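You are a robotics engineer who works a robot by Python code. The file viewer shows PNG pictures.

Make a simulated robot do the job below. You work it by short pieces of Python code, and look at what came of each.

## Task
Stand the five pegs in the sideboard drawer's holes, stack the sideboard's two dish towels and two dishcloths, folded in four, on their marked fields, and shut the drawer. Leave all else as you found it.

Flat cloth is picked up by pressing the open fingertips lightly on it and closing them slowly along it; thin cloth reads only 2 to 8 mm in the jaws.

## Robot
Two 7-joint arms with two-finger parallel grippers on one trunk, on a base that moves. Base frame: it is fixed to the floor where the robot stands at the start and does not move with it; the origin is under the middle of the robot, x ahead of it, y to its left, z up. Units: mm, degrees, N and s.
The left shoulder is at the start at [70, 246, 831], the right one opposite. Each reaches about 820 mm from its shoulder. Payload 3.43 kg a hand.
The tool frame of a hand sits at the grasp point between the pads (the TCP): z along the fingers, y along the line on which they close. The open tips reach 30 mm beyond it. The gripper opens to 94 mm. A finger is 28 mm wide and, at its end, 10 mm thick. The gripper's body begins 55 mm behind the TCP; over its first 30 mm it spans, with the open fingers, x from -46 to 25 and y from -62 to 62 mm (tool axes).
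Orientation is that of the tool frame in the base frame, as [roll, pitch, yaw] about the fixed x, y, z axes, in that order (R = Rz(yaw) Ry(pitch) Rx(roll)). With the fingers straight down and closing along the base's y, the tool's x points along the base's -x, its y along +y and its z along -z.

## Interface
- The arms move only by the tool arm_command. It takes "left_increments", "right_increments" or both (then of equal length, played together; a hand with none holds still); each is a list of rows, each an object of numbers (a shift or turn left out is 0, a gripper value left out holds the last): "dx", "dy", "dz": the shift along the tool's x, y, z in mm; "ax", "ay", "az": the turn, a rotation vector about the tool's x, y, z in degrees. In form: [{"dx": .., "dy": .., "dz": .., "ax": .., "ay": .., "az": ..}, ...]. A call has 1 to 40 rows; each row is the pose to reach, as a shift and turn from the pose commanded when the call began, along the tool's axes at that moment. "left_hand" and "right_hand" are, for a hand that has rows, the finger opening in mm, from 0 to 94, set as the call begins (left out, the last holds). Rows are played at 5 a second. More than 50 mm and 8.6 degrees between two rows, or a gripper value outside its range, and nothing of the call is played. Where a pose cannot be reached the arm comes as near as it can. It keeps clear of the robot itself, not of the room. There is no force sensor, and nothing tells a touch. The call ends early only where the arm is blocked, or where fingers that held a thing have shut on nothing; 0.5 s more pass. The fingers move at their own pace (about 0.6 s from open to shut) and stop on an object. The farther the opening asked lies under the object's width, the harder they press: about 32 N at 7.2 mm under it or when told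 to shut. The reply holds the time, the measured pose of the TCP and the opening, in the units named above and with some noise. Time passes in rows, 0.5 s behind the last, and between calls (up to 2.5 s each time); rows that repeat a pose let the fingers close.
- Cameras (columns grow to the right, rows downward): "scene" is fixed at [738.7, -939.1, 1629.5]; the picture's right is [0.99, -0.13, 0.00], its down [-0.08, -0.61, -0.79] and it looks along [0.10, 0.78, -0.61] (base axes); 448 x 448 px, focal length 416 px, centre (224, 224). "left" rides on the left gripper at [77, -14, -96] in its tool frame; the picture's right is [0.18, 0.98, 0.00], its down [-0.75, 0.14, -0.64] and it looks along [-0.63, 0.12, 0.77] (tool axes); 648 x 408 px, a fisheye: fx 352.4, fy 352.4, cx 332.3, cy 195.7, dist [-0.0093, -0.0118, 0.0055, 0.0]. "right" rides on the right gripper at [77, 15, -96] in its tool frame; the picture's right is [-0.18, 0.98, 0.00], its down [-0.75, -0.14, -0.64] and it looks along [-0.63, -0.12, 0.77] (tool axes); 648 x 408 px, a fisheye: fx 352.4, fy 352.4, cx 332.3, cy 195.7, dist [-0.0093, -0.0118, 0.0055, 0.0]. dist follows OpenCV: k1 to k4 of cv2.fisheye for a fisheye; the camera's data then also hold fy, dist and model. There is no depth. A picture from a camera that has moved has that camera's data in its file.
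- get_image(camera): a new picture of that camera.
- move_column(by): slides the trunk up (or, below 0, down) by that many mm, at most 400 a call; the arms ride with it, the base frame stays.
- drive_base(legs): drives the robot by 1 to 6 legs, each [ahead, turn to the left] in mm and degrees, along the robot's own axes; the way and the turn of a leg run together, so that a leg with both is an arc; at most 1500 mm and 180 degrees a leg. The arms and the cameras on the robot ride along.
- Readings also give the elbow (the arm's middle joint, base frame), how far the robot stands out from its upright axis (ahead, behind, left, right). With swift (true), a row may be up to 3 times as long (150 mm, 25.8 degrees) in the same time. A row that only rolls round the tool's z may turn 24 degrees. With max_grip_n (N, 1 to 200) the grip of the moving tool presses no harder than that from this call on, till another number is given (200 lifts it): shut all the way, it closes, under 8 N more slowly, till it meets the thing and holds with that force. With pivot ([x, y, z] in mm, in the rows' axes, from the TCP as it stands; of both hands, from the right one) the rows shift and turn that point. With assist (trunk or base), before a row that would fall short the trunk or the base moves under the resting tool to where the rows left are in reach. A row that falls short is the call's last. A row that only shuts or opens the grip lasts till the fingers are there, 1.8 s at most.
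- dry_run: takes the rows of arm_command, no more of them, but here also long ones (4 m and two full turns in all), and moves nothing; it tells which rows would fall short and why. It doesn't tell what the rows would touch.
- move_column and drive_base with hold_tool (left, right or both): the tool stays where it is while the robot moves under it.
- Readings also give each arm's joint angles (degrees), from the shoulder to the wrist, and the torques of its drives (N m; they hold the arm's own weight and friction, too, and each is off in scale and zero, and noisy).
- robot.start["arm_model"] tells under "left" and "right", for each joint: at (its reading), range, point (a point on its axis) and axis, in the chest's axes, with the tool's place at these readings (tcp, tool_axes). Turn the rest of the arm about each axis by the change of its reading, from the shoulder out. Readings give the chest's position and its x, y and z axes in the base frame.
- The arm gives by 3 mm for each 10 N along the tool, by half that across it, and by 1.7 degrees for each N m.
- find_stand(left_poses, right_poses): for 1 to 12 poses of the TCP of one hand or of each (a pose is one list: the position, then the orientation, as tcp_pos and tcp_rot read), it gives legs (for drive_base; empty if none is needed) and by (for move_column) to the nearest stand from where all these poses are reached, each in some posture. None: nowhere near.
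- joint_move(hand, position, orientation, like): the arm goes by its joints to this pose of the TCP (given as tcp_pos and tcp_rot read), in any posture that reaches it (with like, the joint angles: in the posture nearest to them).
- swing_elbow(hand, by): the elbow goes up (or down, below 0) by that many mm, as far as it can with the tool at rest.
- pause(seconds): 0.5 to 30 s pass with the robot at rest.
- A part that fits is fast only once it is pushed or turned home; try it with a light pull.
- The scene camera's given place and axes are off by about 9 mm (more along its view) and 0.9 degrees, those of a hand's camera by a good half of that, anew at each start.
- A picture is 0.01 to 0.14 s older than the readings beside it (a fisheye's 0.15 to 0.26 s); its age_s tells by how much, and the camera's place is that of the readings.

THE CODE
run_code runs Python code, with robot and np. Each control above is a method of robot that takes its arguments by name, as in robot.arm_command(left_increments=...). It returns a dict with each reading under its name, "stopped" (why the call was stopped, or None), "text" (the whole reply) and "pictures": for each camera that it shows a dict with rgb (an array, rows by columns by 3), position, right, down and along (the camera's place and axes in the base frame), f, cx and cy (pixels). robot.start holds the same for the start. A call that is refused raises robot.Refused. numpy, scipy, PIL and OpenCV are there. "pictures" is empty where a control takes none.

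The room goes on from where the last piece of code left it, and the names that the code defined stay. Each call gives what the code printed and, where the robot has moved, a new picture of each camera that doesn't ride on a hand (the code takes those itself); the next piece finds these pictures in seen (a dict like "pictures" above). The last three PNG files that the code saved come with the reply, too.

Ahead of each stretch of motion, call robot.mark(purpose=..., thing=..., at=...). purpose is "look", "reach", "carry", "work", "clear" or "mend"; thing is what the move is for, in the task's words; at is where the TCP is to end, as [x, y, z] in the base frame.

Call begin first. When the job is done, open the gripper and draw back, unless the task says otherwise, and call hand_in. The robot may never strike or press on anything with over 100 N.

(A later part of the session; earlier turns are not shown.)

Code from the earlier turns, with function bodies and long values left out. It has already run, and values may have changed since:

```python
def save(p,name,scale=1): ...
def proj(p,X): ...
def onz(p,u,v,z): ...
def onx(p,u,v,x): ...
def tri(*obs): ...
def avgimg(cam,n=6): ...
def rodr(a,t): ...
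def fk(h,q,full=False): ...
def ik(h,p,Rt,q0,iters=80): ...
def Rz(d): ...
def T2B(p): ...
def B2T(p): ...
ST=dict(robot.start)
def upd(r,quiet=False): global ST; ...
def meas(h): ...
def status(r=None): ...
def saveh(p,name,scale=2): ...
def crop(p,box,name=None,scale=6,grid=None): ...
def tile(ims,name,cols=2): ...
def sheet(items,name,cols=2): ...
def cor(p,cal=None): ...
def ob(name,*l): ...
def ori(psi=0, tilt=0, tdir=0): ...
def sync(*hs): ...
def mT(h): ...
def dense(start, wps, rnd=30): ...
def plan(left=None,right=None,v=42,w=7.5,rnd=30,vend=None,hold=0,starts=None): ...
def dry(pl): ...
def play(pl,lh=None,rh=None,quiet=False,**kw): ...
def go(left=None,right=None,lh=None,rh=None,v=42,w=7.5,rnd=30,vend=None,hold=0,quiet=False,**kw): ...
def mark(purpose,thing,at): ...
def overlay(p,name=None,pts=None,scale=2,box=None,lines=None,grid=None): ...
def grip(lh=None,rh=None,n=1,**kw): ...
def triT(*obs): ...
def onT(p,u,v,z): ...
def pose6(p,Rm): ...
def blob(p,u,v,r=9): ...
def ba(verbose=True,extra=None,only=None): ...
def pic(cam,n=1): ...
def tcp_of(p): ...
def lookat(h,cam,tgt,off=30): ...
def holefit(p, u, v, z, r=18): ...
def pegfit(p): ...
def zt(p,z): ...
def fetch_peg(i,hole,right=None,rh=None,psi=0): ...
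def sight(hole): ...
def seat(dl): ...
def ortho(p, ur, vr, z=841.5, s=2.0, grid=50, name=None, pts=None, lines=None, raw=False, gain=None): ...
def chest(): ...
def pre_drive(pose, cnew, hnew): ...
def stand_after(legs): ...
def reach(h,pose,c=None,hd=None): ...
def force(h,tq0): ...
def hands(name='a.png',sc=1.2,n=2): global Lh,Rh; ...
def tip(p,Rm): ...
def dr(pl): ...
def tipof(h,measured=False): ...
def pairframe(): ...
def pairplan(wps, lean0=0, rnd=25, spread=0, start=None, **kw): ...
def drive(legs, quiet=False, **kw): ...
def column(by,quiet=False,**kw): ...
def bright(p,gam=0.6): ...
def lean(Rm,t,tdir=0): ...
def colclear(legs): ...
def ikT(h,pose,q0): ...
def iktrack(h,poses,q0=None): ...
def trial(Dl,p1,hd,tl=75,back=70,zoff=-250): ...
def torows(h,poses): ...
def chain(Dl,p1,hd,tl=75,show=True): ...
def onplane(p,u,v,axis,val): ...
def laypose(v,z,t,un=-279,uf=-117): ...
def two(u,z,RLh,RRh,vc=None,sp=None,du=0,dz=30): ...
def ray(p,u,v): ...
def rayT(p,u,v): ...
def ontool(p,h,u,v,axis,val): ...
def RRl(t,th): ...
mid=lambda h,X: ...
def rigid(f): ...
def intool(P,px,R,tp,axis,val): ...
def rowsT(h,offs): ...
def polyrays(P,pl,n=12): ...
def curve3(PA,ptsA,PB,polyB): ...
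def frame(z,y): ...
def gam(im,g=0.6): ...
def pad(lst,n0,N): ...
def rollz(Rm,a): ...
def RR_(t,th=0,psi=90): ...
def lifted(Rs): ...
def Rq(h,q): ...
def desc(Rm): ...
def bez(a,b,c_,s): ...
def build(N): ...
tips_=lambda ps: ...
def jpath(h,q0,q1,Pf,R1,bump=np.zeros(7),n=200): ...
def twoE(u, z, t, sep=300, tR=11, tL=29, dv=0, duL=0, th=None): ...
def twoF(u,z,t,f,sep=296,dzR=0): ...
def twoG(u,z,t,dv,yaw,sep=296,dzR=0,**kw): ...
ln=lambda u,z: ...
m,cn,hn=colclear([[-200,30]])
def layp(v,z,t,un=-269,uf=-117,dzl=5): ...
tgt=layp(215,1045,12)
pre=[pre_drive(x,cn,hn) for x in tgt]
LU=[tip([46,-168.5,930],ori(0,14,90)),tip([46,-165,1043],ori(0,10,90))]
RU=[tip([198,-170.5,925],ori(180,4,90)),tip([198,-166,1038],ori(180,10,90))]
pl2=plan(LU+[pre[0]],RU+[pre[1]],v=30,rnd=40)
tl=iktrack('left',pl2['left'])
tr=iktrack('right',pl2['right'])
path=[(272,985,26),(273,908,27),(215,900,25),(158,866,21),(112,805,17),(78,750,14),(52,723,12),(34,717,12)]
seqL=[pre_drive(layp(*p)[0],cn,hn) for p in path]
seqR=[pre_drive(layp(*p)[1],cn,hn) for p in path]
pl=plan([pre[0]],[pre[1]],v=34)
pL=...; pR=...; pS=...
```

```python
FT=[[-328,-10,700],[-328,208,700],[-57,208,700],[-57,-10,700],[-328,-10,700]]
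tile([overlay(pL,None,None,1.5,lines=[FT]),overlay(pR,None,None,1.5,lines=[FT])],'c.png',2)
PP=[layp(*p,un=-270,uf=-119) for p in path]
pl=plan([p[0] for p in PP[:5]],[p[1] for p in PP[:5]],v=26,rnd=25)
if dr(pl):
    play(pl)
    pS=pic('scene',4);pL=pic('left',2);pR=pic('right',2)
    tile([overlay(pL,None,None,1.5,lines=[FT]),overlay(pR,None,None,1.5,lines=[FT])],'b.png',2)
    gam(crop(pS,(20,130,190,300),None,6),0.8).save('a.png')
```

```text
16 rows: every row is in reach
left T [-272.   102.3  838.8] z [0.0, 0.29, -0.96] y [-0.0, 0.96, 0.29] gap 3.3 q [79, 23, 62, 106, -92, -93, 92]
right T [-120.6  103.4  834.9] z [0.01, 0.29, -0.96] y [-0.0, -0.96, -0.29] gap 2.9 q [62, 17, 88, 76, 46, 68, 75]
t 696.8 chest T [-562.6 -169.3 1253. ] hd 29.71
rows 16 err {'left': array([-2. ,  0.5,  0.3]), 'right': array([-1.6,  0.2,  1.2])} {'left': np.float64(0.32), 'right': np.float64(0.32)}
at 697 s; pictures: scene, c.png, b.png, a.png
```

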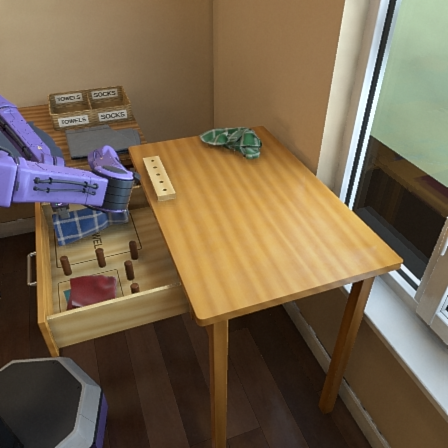

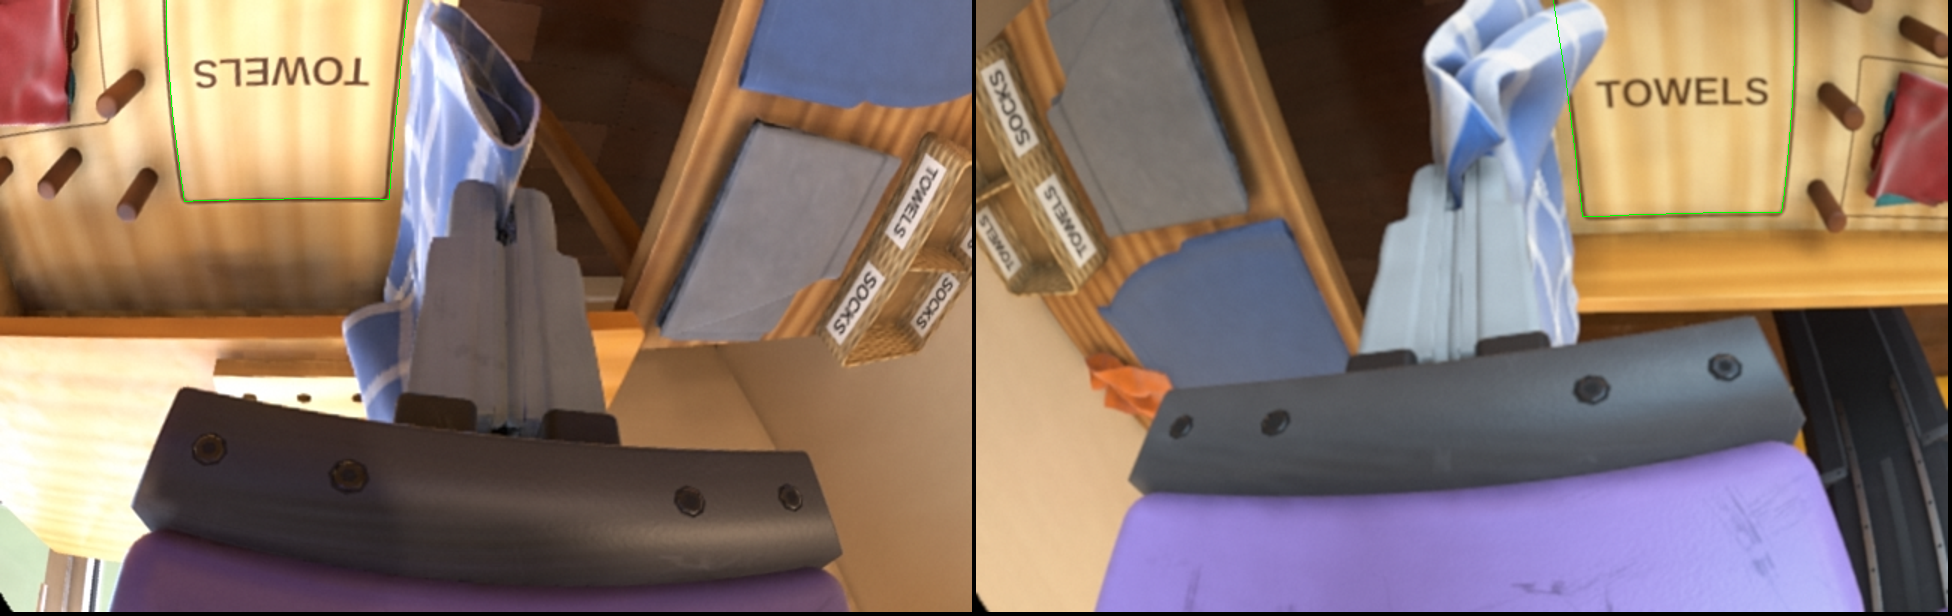

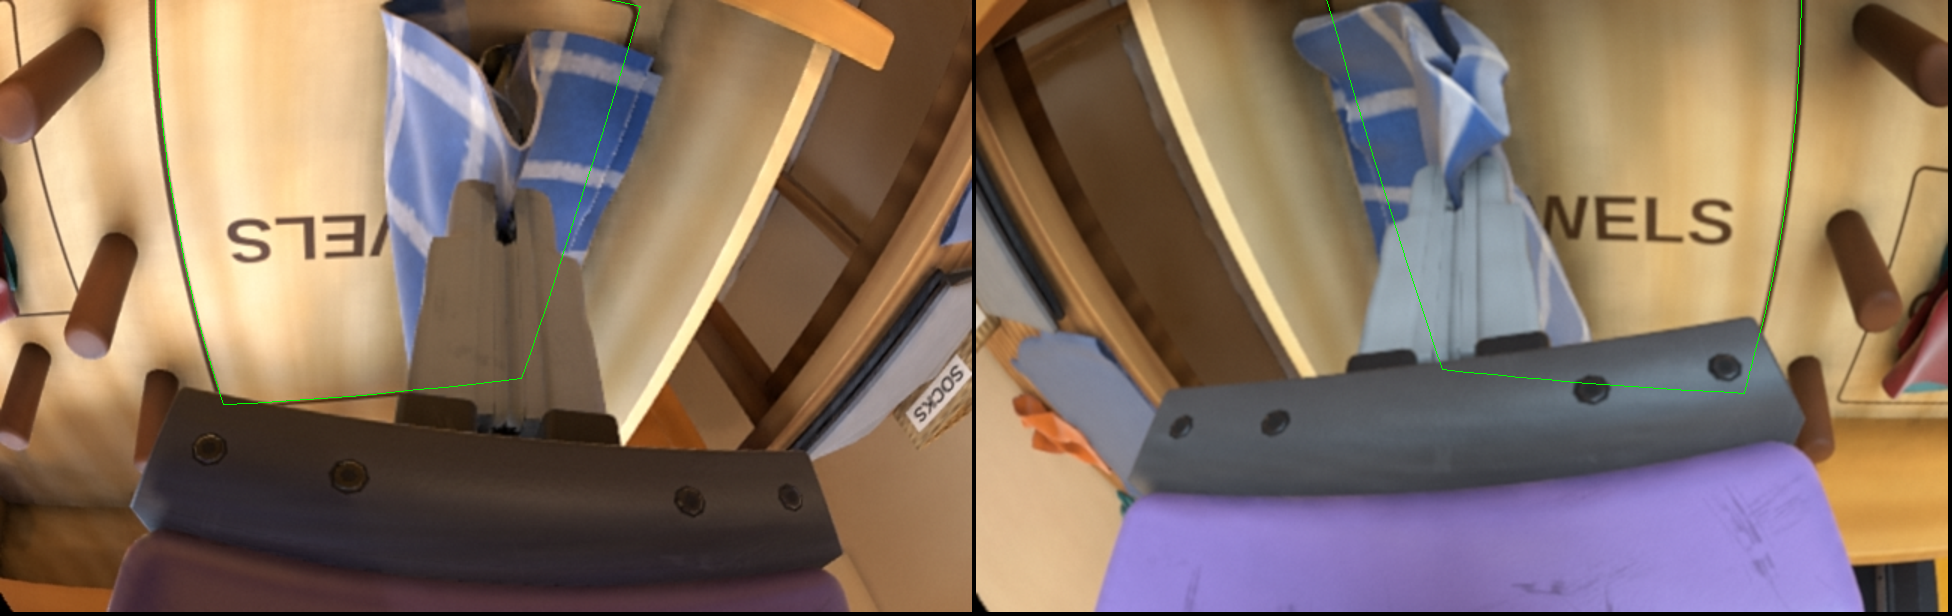

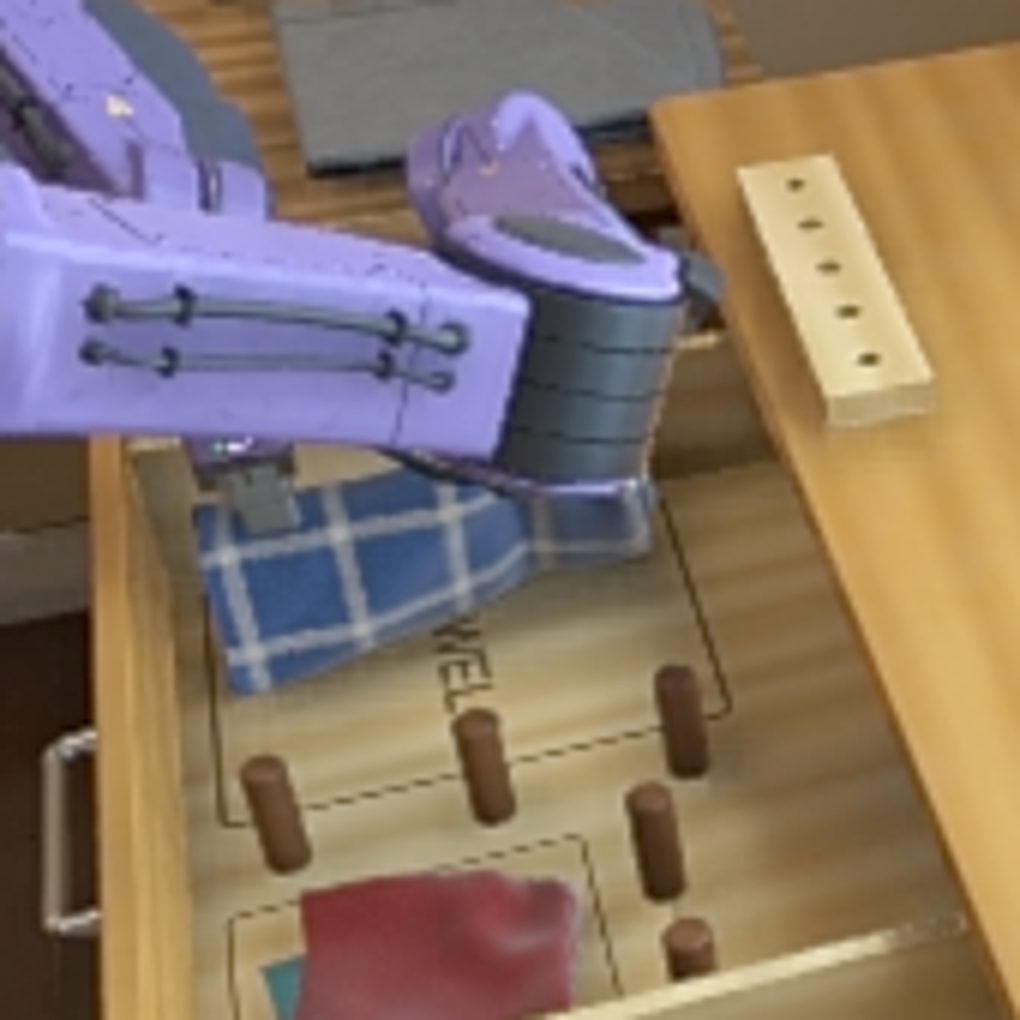

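```python
PP=[layp(*p,un=-267,uf=-116) for p in path]
pl=plan([p[0] for p in PP[5:]],[p[1] for p in PP[5:]],v=18,rnd=15)
if dr(pl):
    play(pl)
    pS=pic('scene',4);pL=pic('left',2);pR=pic('right',2)
    tile([overlay(pL,None,None,1.5,lines=[FT]),overlay(pR,None,None,1.5,lines=[FT])],'b.png',2)
    gam(crop(pS,(20,130,190,300),None,6),0.8).save('a.png')
```

```text
9 rows: every row is in reach
left T [-268.1   27.2  752.9] z [0.0, 0.21, -0.98] y [-0.0, 0.98, 0.21] gap 3.5 q [65, 10, 61, 90, -100, -84, 91]
right T [-117.6   28.   748.1] z [0.0, 0.21, -0.98] y [0.0, -0.98, -0.21] gap 2.9 q [55, 22, 85, 75, 44, 62, 74]
t 699.3 chest T [-562.6 -169.8 1252.8] hd 29.72
rows 9 err {'left': array([-1.1,  0.5,  1.7]), 'right': array([-1.6,  0.2,  1.8])} {'left': np.float64(0.33), 'right': np.float64(0.22)}
at 699 s; pictures: scene, b.png, a.png
```

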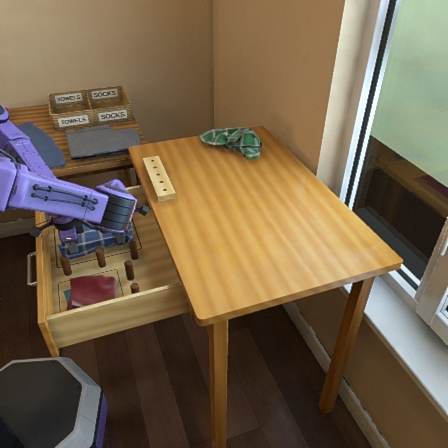

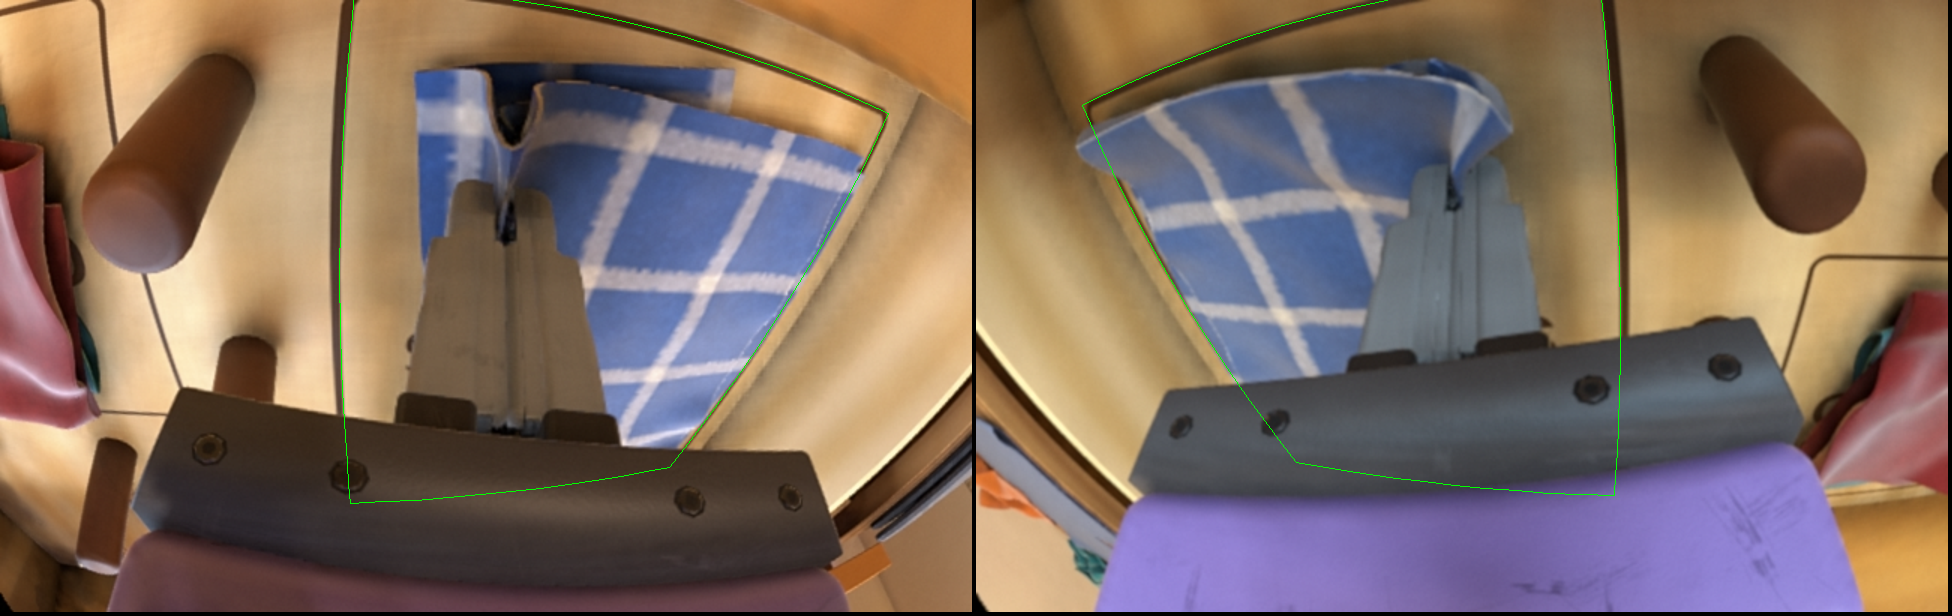

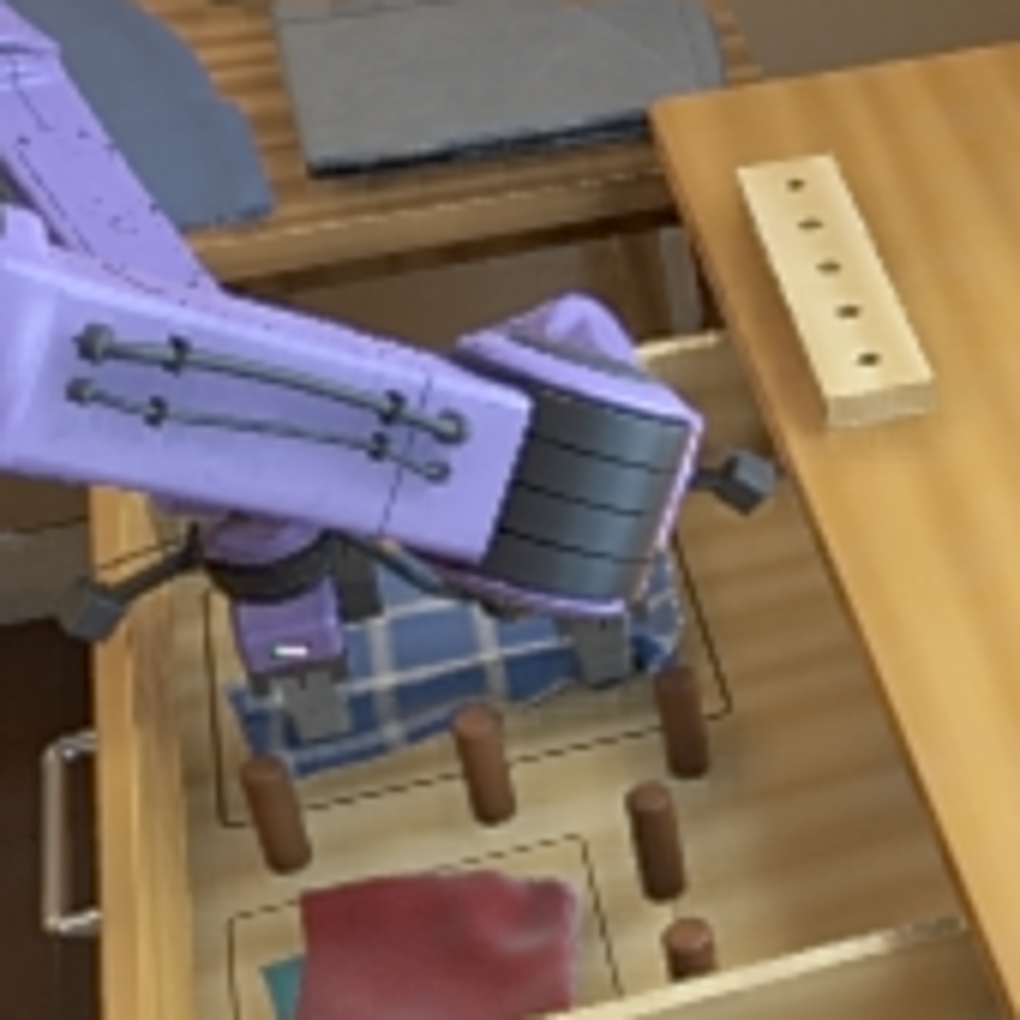

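```python
print('lower corner',onT(pL,490,47,702),'upper',onT(pL,575,107,706),'bulge',onT(pL,277,47,712),onT(pL,277,47,720))
a=ortho(pL,(-340,-140),(-40,240),z=704,s=3.3,grid=20)
b=ortho(pR,(-240,-40),(-40,240),z=708,s=3.3,grid=20)
tile([gam(a,0.8),gam(b,0.8)],'a.png',2)
tile([gam(crop(pL,(250,20,520,180),None,3.5,20),0.6),gam(crop(pR,(200,20,400,150),None,4.3,20),0.6)],'b.png',2)
```

```text
lower corner [-322.   110.9  702. ] upper [-303.9  196.5  706. ] bulge [-307.5    7.8  712. ] [-310.     6.8  720. ]
at 699 s; pictures: a.png, b.png
```

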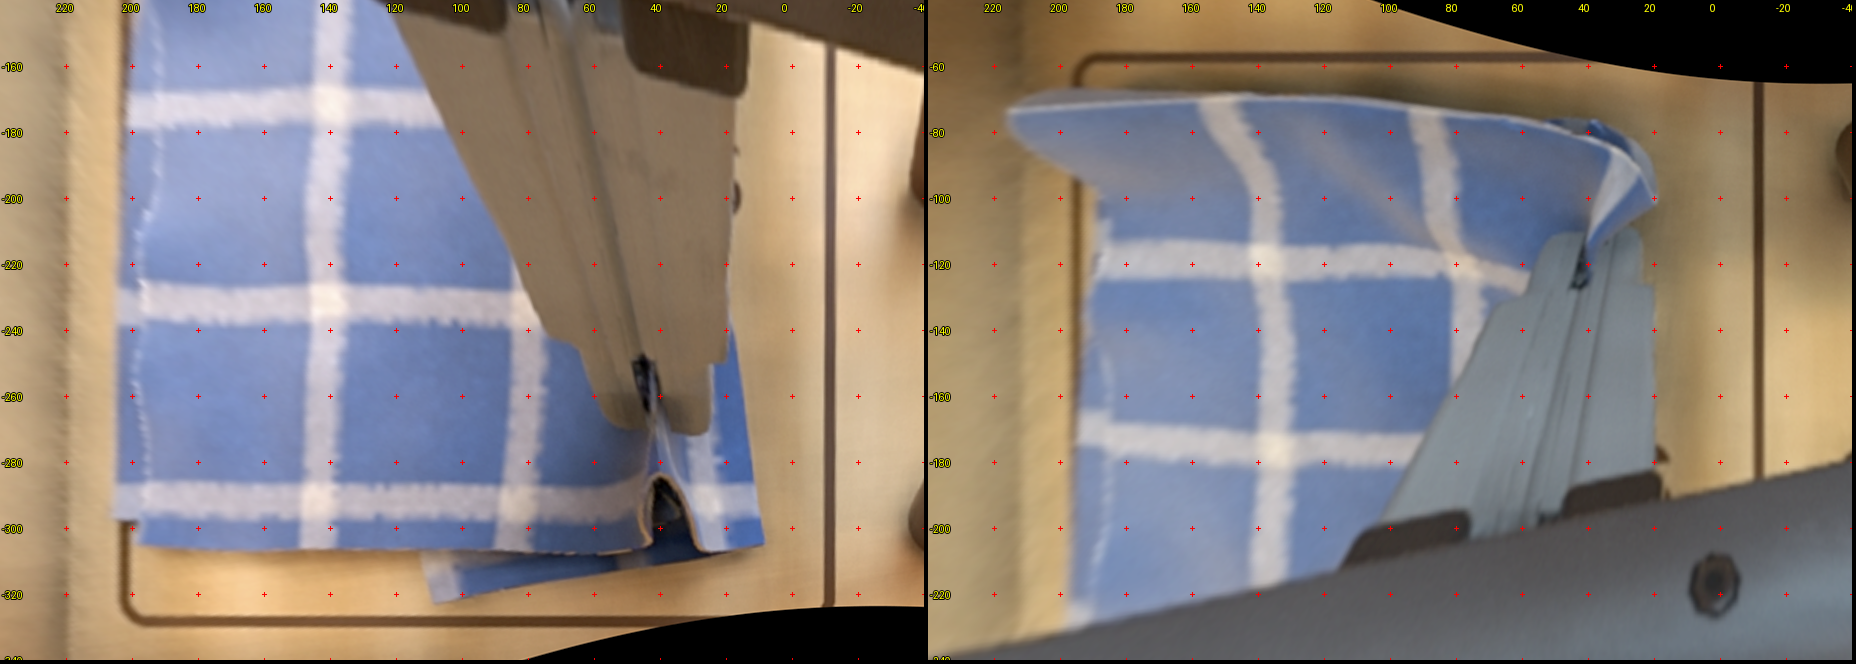

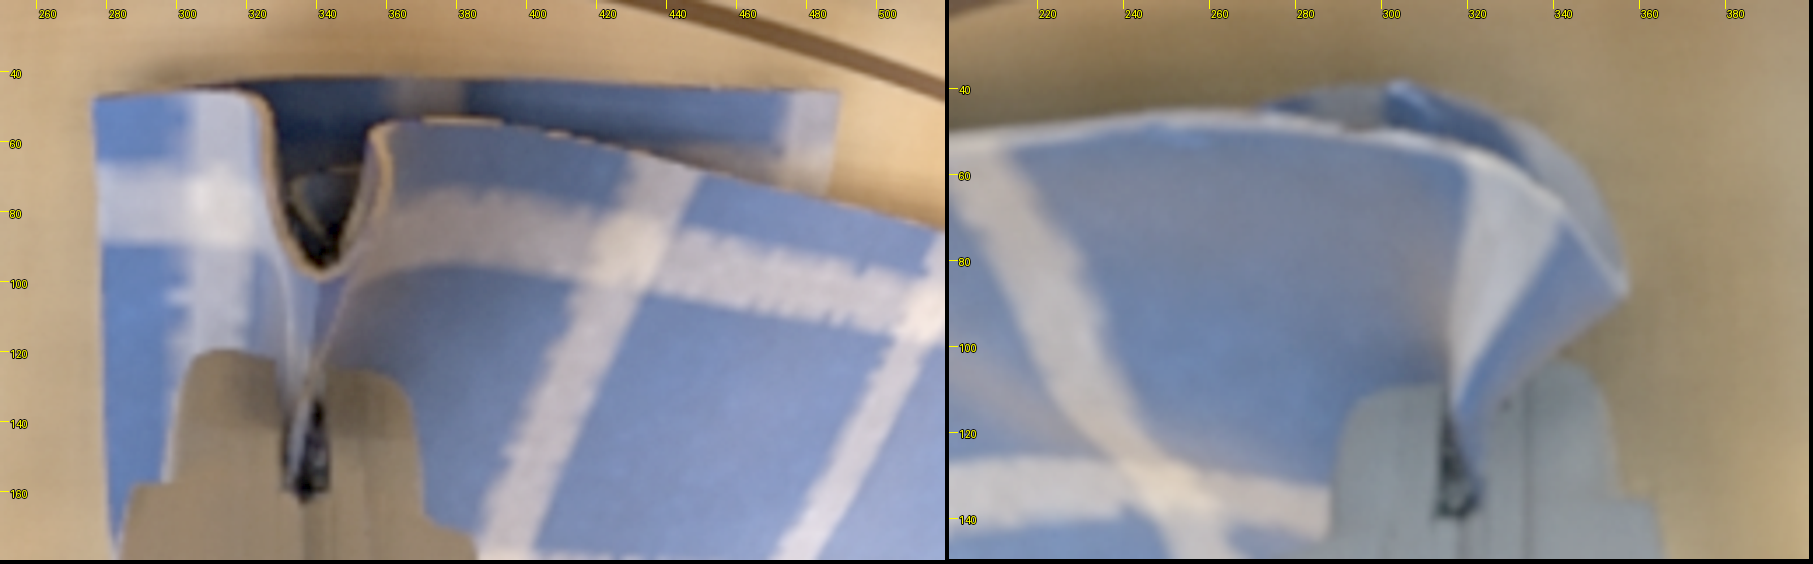

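```python
path2=[(118,832,18),(168,930,22),(212,986,25),(272,985,26),(274,910,27),(218,893,26),(182,848,24),(154,797,22),(124,764,20),(84,738,17),(34,717,14)]
PP=[layp(*p,un=-267,uf=-116) for p in path2]
pl=plan([p[0] for p in PP[:10]],[p[1] for p in PP[:10]],v=27,rnd=22)
if dr(pl):
    mark('mend','blue dish towel',PP[-1][0][0])
    play(pl)
    pS=pic('scene',4);pL=pic('left',2);pR=pic('right',2)
    tile([overlay(pL,None,None,1.5,lines=[FT]),overlay(pR,None,None,1.5,lines=[FT])],'b.png',2)
    gam(crop(pS,(20,130,190,300),None,6),0.8).save('a.png')
```

```text
28 rows: every row is in reach
left T [-268.1   73.5  771.8] z [0.0, 0.3, -0.96] y [-0.0, 0.96, 0.3] gap 3.3 q [68, 16, 61, 94, -99, -90, 92]
right T [-118.1   75.3  767.8] z [0.01, 0.29, -0.96] y [-0.0, -0.96, -0.29] gap 2.9 q [55, 18, 88, 71, 45, 60, 74]
t 705.4 chest T [-562.5 -169.5 1253.1] hd 29.71
rows 28 err {'left': array([-1.1, -0.3,  0.3]), 'right': array([-2.1,  0.1,  1.1])} {'left': np.float64(0.35), 'right': np.float64(0.37)}
at 705 s; pictures: scene, b.png, a.png
```

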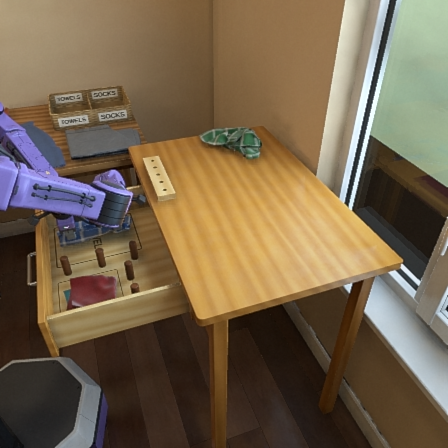

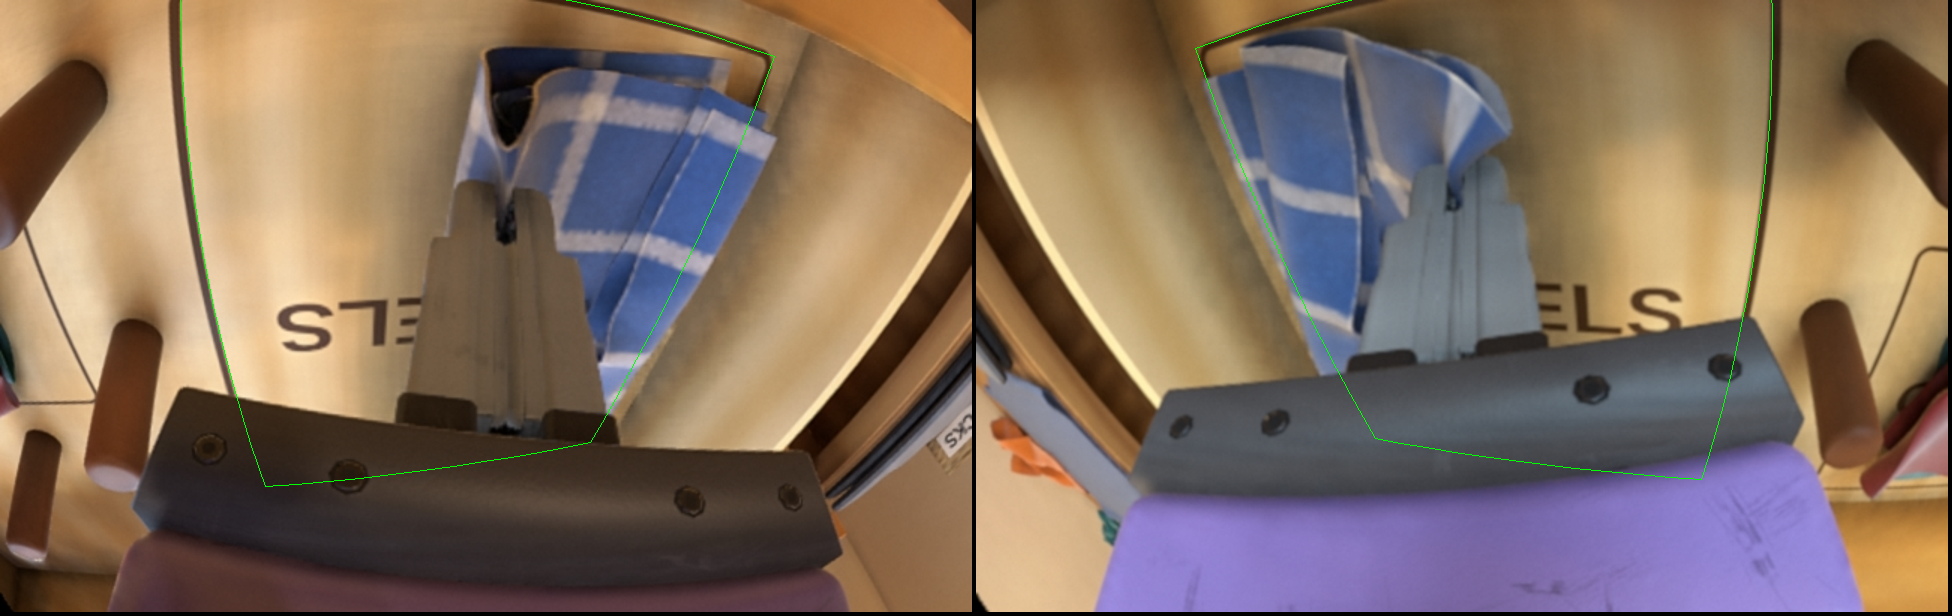

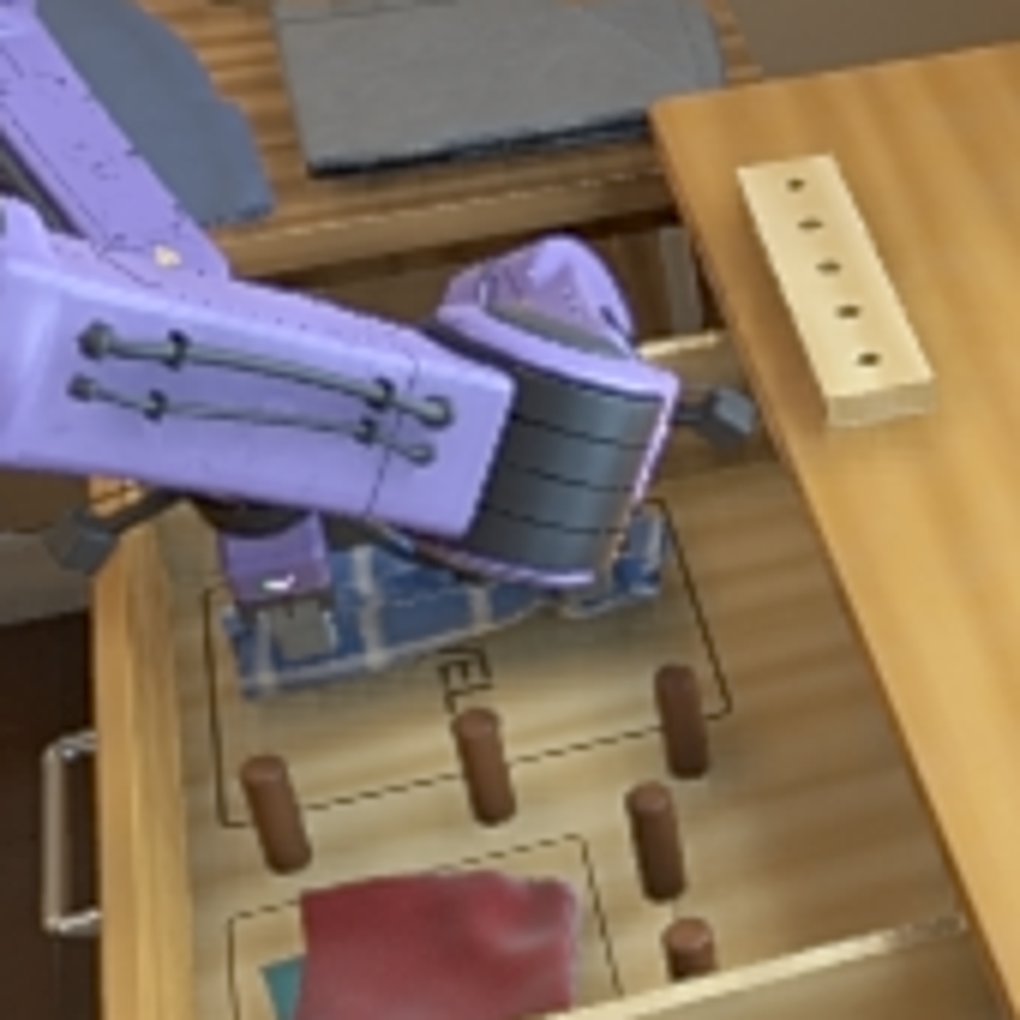

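```python
e=layp(34,717,14,un=-267,uf=-116)
pl=plan([e[0]],[e[1]],v=16)
if dr(pl):
    mark('carry','blue dish towel',e[0][0])
    play(pl)
    pS=pic('scene',4);pL=pic('left',2);pR=pic('right',2)
    tile([overlay(pL,None,None,1.5,lines=[FT]),overlay(pR,None,None,1.5,lines=[FT])],'b.png',2)
    a=ortho(pL,(-340,-140),(-40,240),z=704,s=3.3,grid=20)
    b=ortho(pR,(-240,-40),(-40,240),z=708,s=3.3,grid=20)
    tile([gam(a,0.8),gam(b,0.8)],'a.png',2)
```

```text
6 rows: every row is in reach
left T [-268.1   26.4  751.6] z [0.0, 0.25, -0.97] y [-0.0, 0.97, 0.25] gap 3.5 q [64, 10, 62, 89, -100, -87, 93]
right T [-117.5   27.3  747.6] z [0.0, 0.24, -0.97] y [0.0, -0.97, -0.24] gap 2.9 q [54, 23, 86, 76, 44, 60, 74]
t 707.5 chest T [-562.5 -169.5 1253.6] hd 29.72
rows 6 err {'left': array([-1.1,  0.9,  0.6]), 'right': array([-1.5,  0.6,  1.5])} {'left': np.float64(0.3), 'right': np.float64(0.24)}
at 707 s; pictures: scene, b.png, a.png
```

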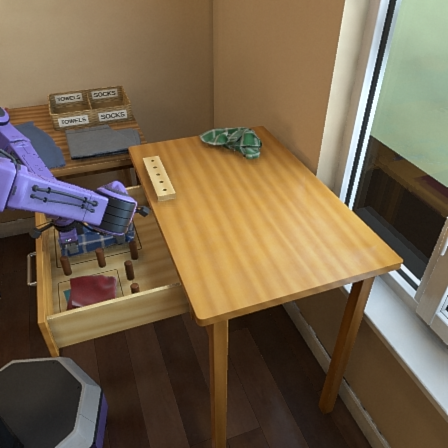

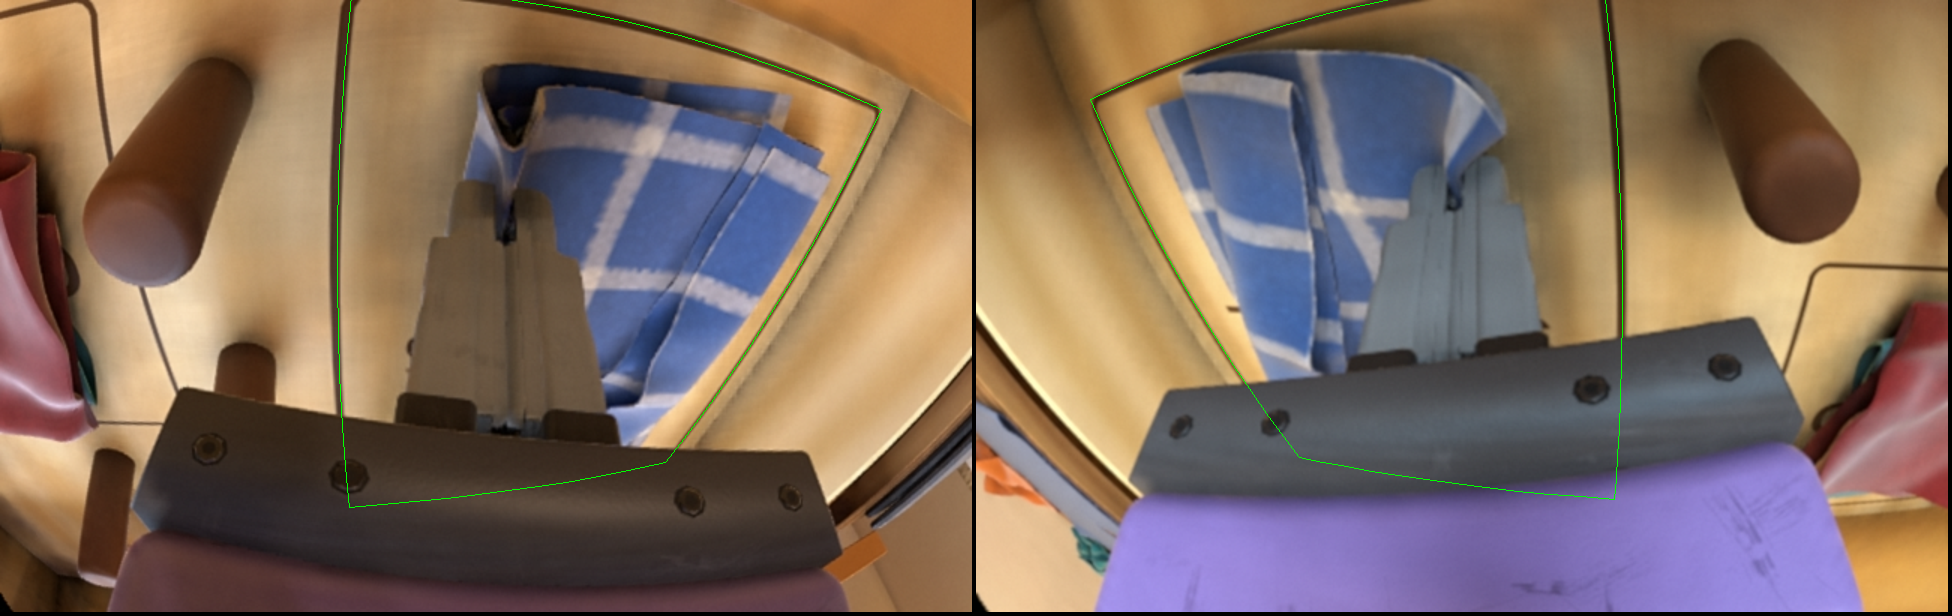

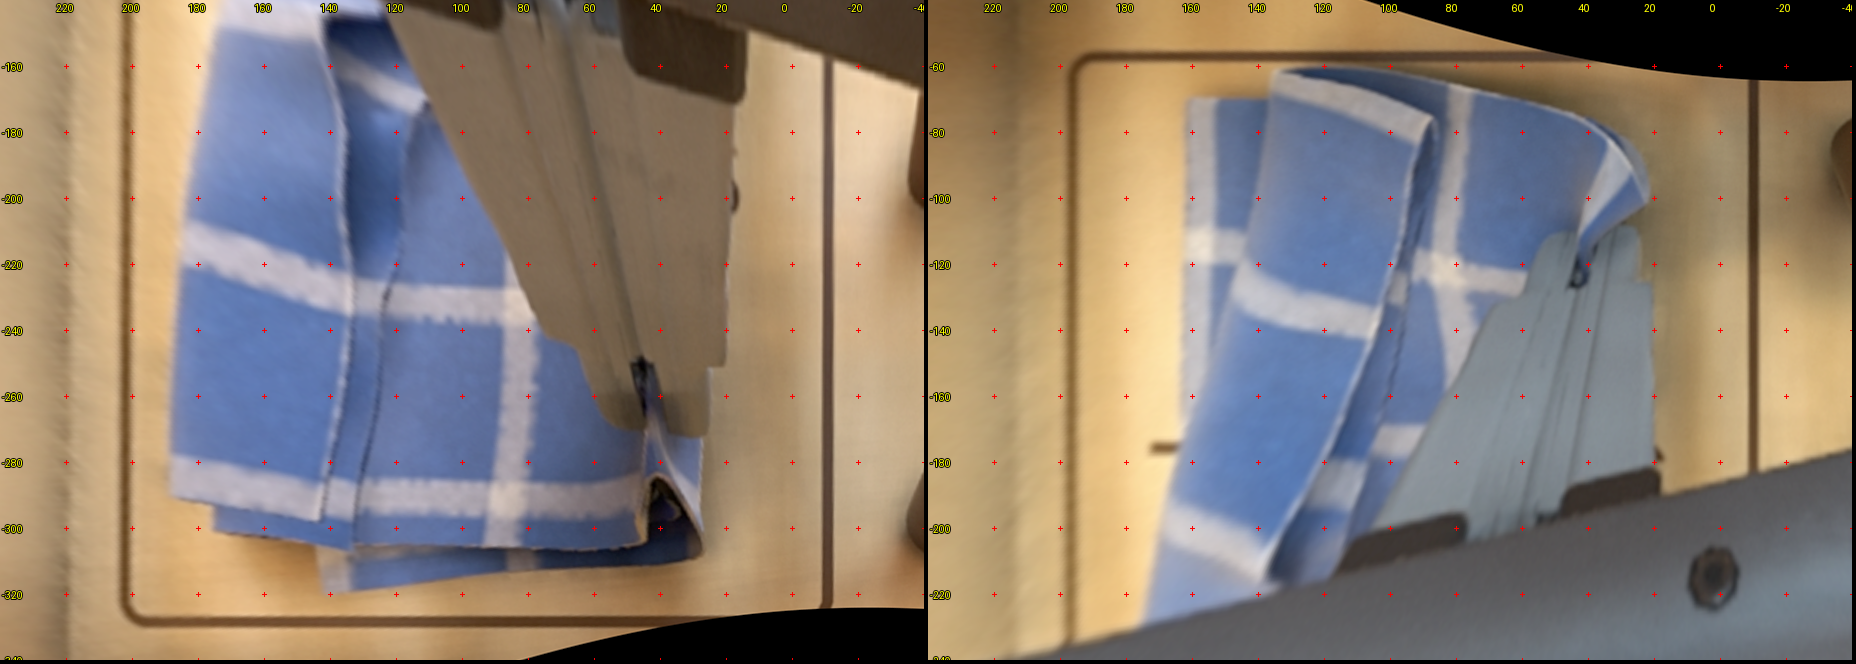

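```python
path3=[(36,790,8),(20,860,0),(0,895,-5)]
PP=[layp(*p,un=-267,uf=-116) for p in path3]
pl=plan([p[0] for p in PP],[p[1] for p in PP],v=24,rnd=25)
path4=[(-6,872,-6),(26,851,-7),(50,829,-8),(80,799,-8),(119,760,-8),(148,730,-7),(162,722,-6)]
P4=[layp(*p,un=-267,uf=-116) for p in path4]
pl4=plan([p[0] for p in PP+P4],[p[1] for p in PP+P4],v=24,rnd=12)
dr(pl4)
if dr(pl):
    mark('mend','blue dish towel',PP[-1][0][0])
    play(pl)
    pS=pic('scene',4);pL=pic('left',2);pR=pic('right',2)
    tile([overlay(pL,None,None,1.5,lines=[FT]),overlay(pR,None,None,1.5,lines=[FT])],'b.png',2)
    gam(crop(pS,(20,130,190,300),None,6),0.8).save('a.png')
```

```text
20 rows: right hand would fall short: row 17, 18, 19, 20 (row 17: the arm would meet the robot's body; short by 15.0 mm and 0.0 degrees; the last pose is in reach with the trunk moved by -150.0 mm; with assist the robot looks for a place from which the rows are in reach)
10 rows: every row is in reach
left T [-268.9    3.4  930.7] z [0.0, -0.09, -1.0] y [0.0, 1.0, -0.09] gap 3.3 q [80, 26, 76, 116, -79, -88, 88]
right T [-118.1    2.8  925.5] z [0.0, -0.09, -1.0] y [-0.0, -1.0, 0.09] gap 2.9 q [78, 26, 82, 94, 49, 99, 68]
t 710.1 chest T [-562.5 -169.4 1253.3] hd 29.71
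rows 10 err {'left': array([-1.9,  0.3,  0.8]), 'right': array([-2.1,  0.2,  0.6])} {'left': np.float64(0.2), 'right': np.float64(0.22)}
at 710 s; pictures: scene, b.png, a.png
```

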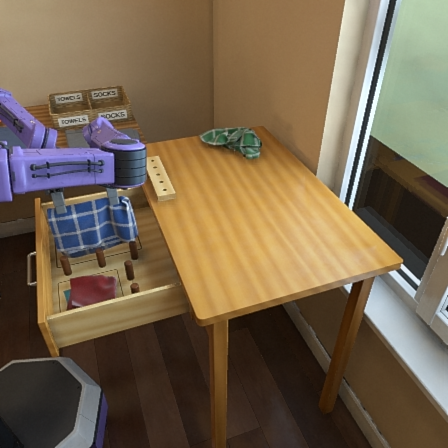

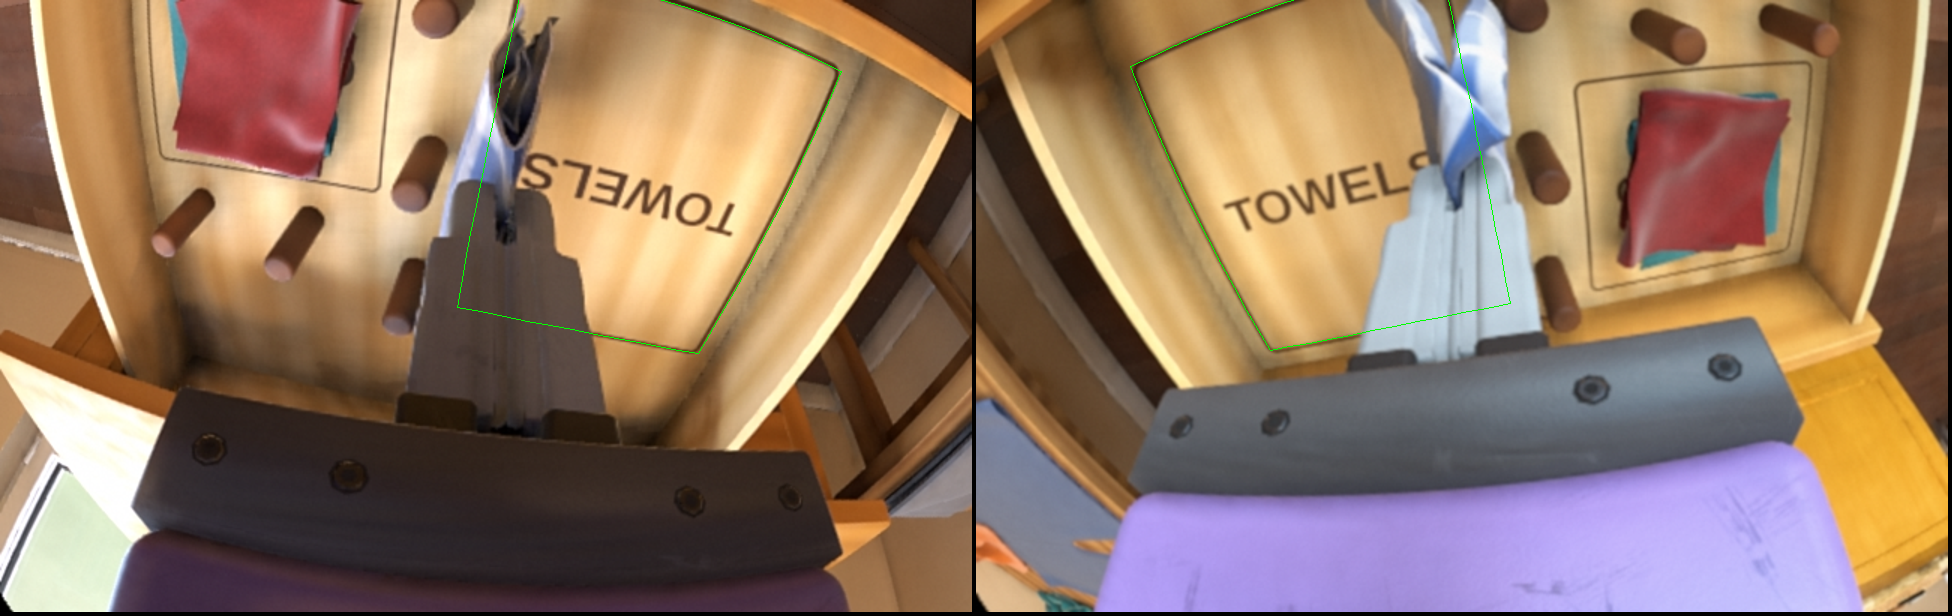

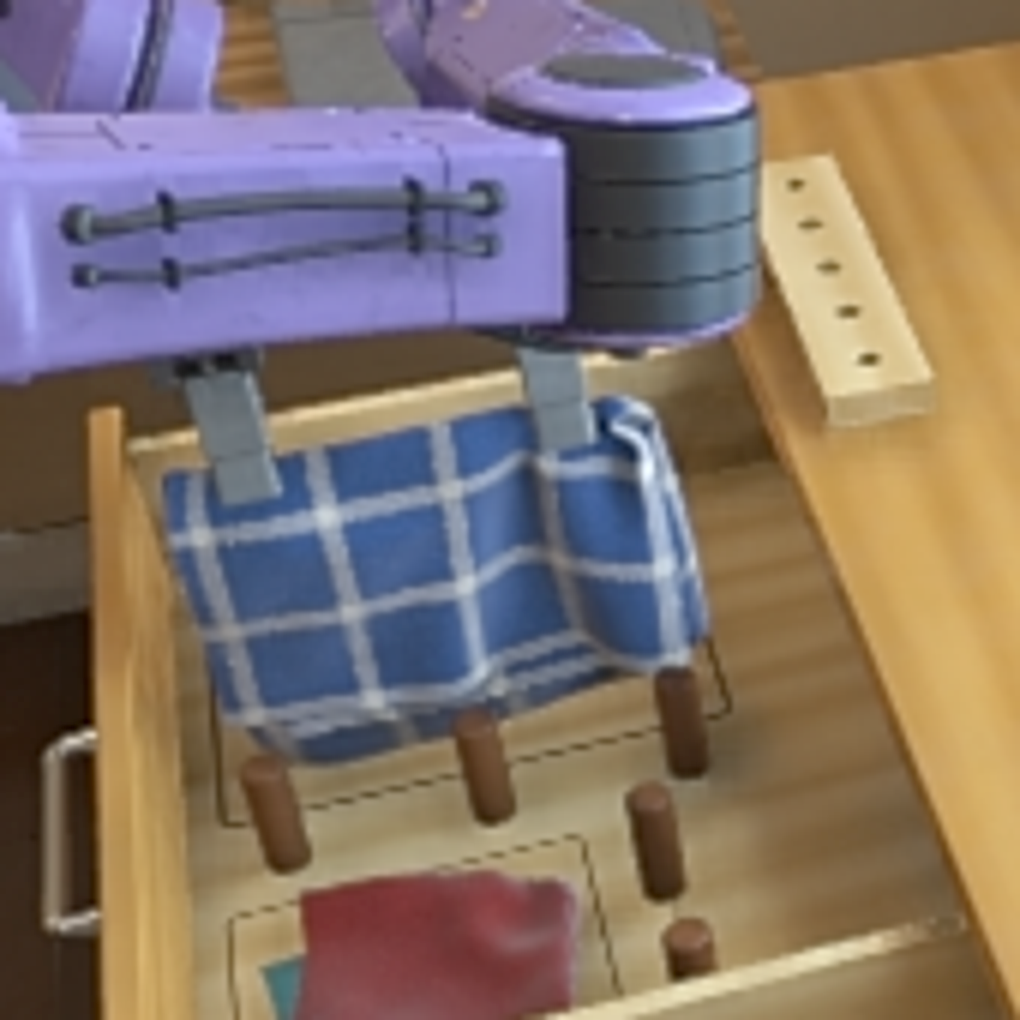

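```python
for tl_ in (0,5,10):
    path4=[(-6,872,-6),(26,851,-6),(50,829,-5),(80,799,-3),(119,760,min(tl_,3)),(148,730,tl_),(162,722,tl_)]
    P4=[layp(*p,un=-267,uf=-116) for p in path4]
    pl4=plan([p[0] for p in P4],[p[1] for p in P4],v=24,rnd=12)
    print(tl_);dr(pl4)
    print(iktrack('right',pl4['right'])[-1],iktrack('left',pl4['left'])[-1])
print(B2T(ST['right_elbow']),B2T(ST['left_elbow']),ST['trunk travel left (down, up)'])
print('corner',triT((pL,368,12),(pS,20+268/6,130+735/6)))
```

```text
0
13 rows: right hand would fall short: row 11, 12, 13 (row 11: the arm is stretched; short by 8.0 mm and 0.0 degrees; the last pose is in reach with the trunk moved by -100.0 mm; with assist the robot looks for a place from which the rows are in reach)
([57, -21, 80, 6, 62, 71, 47], 50) ([64, 35, 71, 92, -98, -69, 57], 0)
5
13 rows: right hand would fall short: row 12, 13 (row 12: the arm is stretched; short by 5.0 mm and 0.0 degrees; the last pose is in reach with the trunk moved by -150.0 mm; with assist the robot looks for a place from which the rows are in reach)
([56, -21, 88, 5, 58, 66, 45], 26) ([65, 33, 69, 93, -101, -73, 64], 0)
10
13 rows: every row is in reach
([55, -17, 92, 18, 54, 63, 50], 0) ([65, 30, 67, 93, -103, -77, 71], 0)
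[ -98.5 -306.7 1194. ] [-441.3  297.9 1197. ] [-833.0, 7.0]
corner (array([-299.5,   11.6,  735.6]), [3.6, 3.6])
at 711 s; pictures: scene
```

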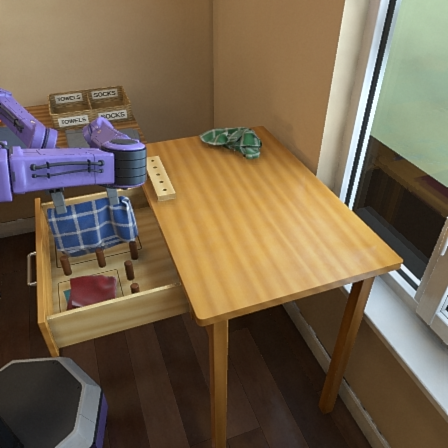

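```python
mark('carry','blue dish towel',layp(162,722,0,un=-267,uf=-116)[0][0])
column(-160,hold_tool='both')
for tl_ in (-5,0):
    path4=[(-6,872,-6),(26,851,-6),(50,829,-6),(80,799,-6),(119,760,tl_),(148,730,tl_),(162,722,tl_)]
    P4=[layp(*p,un=-267,uf=-116) for p in path4]
    pl4=plan([p[0] for p in P4],[p[1] for p in P4],v=24,rnd=12)
    print(tl_);dr(pl4)
print(B2T(ST['right_elbow']),B2T(ST['left_elbow']))
pS=pic('scene',4);pL=pic('left',2);pR=pic('right',2)
tile([overlay(pL,None,None,1.5,lines=[FT],grid=50),overlay(pR,None,None,1.5,lines=[FT],grid=50)],'b.png',2)
gam(crop(pS,(20,130,190,300),None,6,10),0.8).save('a.png')
```

```text
left T [-268.6    3.6  931. ] z [0.0, -0.09, -1.0] y [-0.0, 1.0, -0.09] gap 3.3 q [99, 28, 87, 121, -50, -99, 94]
right T [-117.5    2.8  926.6] z [0.0, -0.09, -1.0] y [-0.0, -1.0, 0.09] gap 2.9 q [95, 29, 88, 99, 57, 116, 61]
t 714.1 chest T [-562.4 -169.5 1093.2] hd 29.71
-5
13 rows: every row is in reach
0
13 rows: every row is in reach
[ -91.3 -315.5 1117. ] [-445.8  305.1 1133. ]
at 714 s; pictures: scene, b.png, a.png
```

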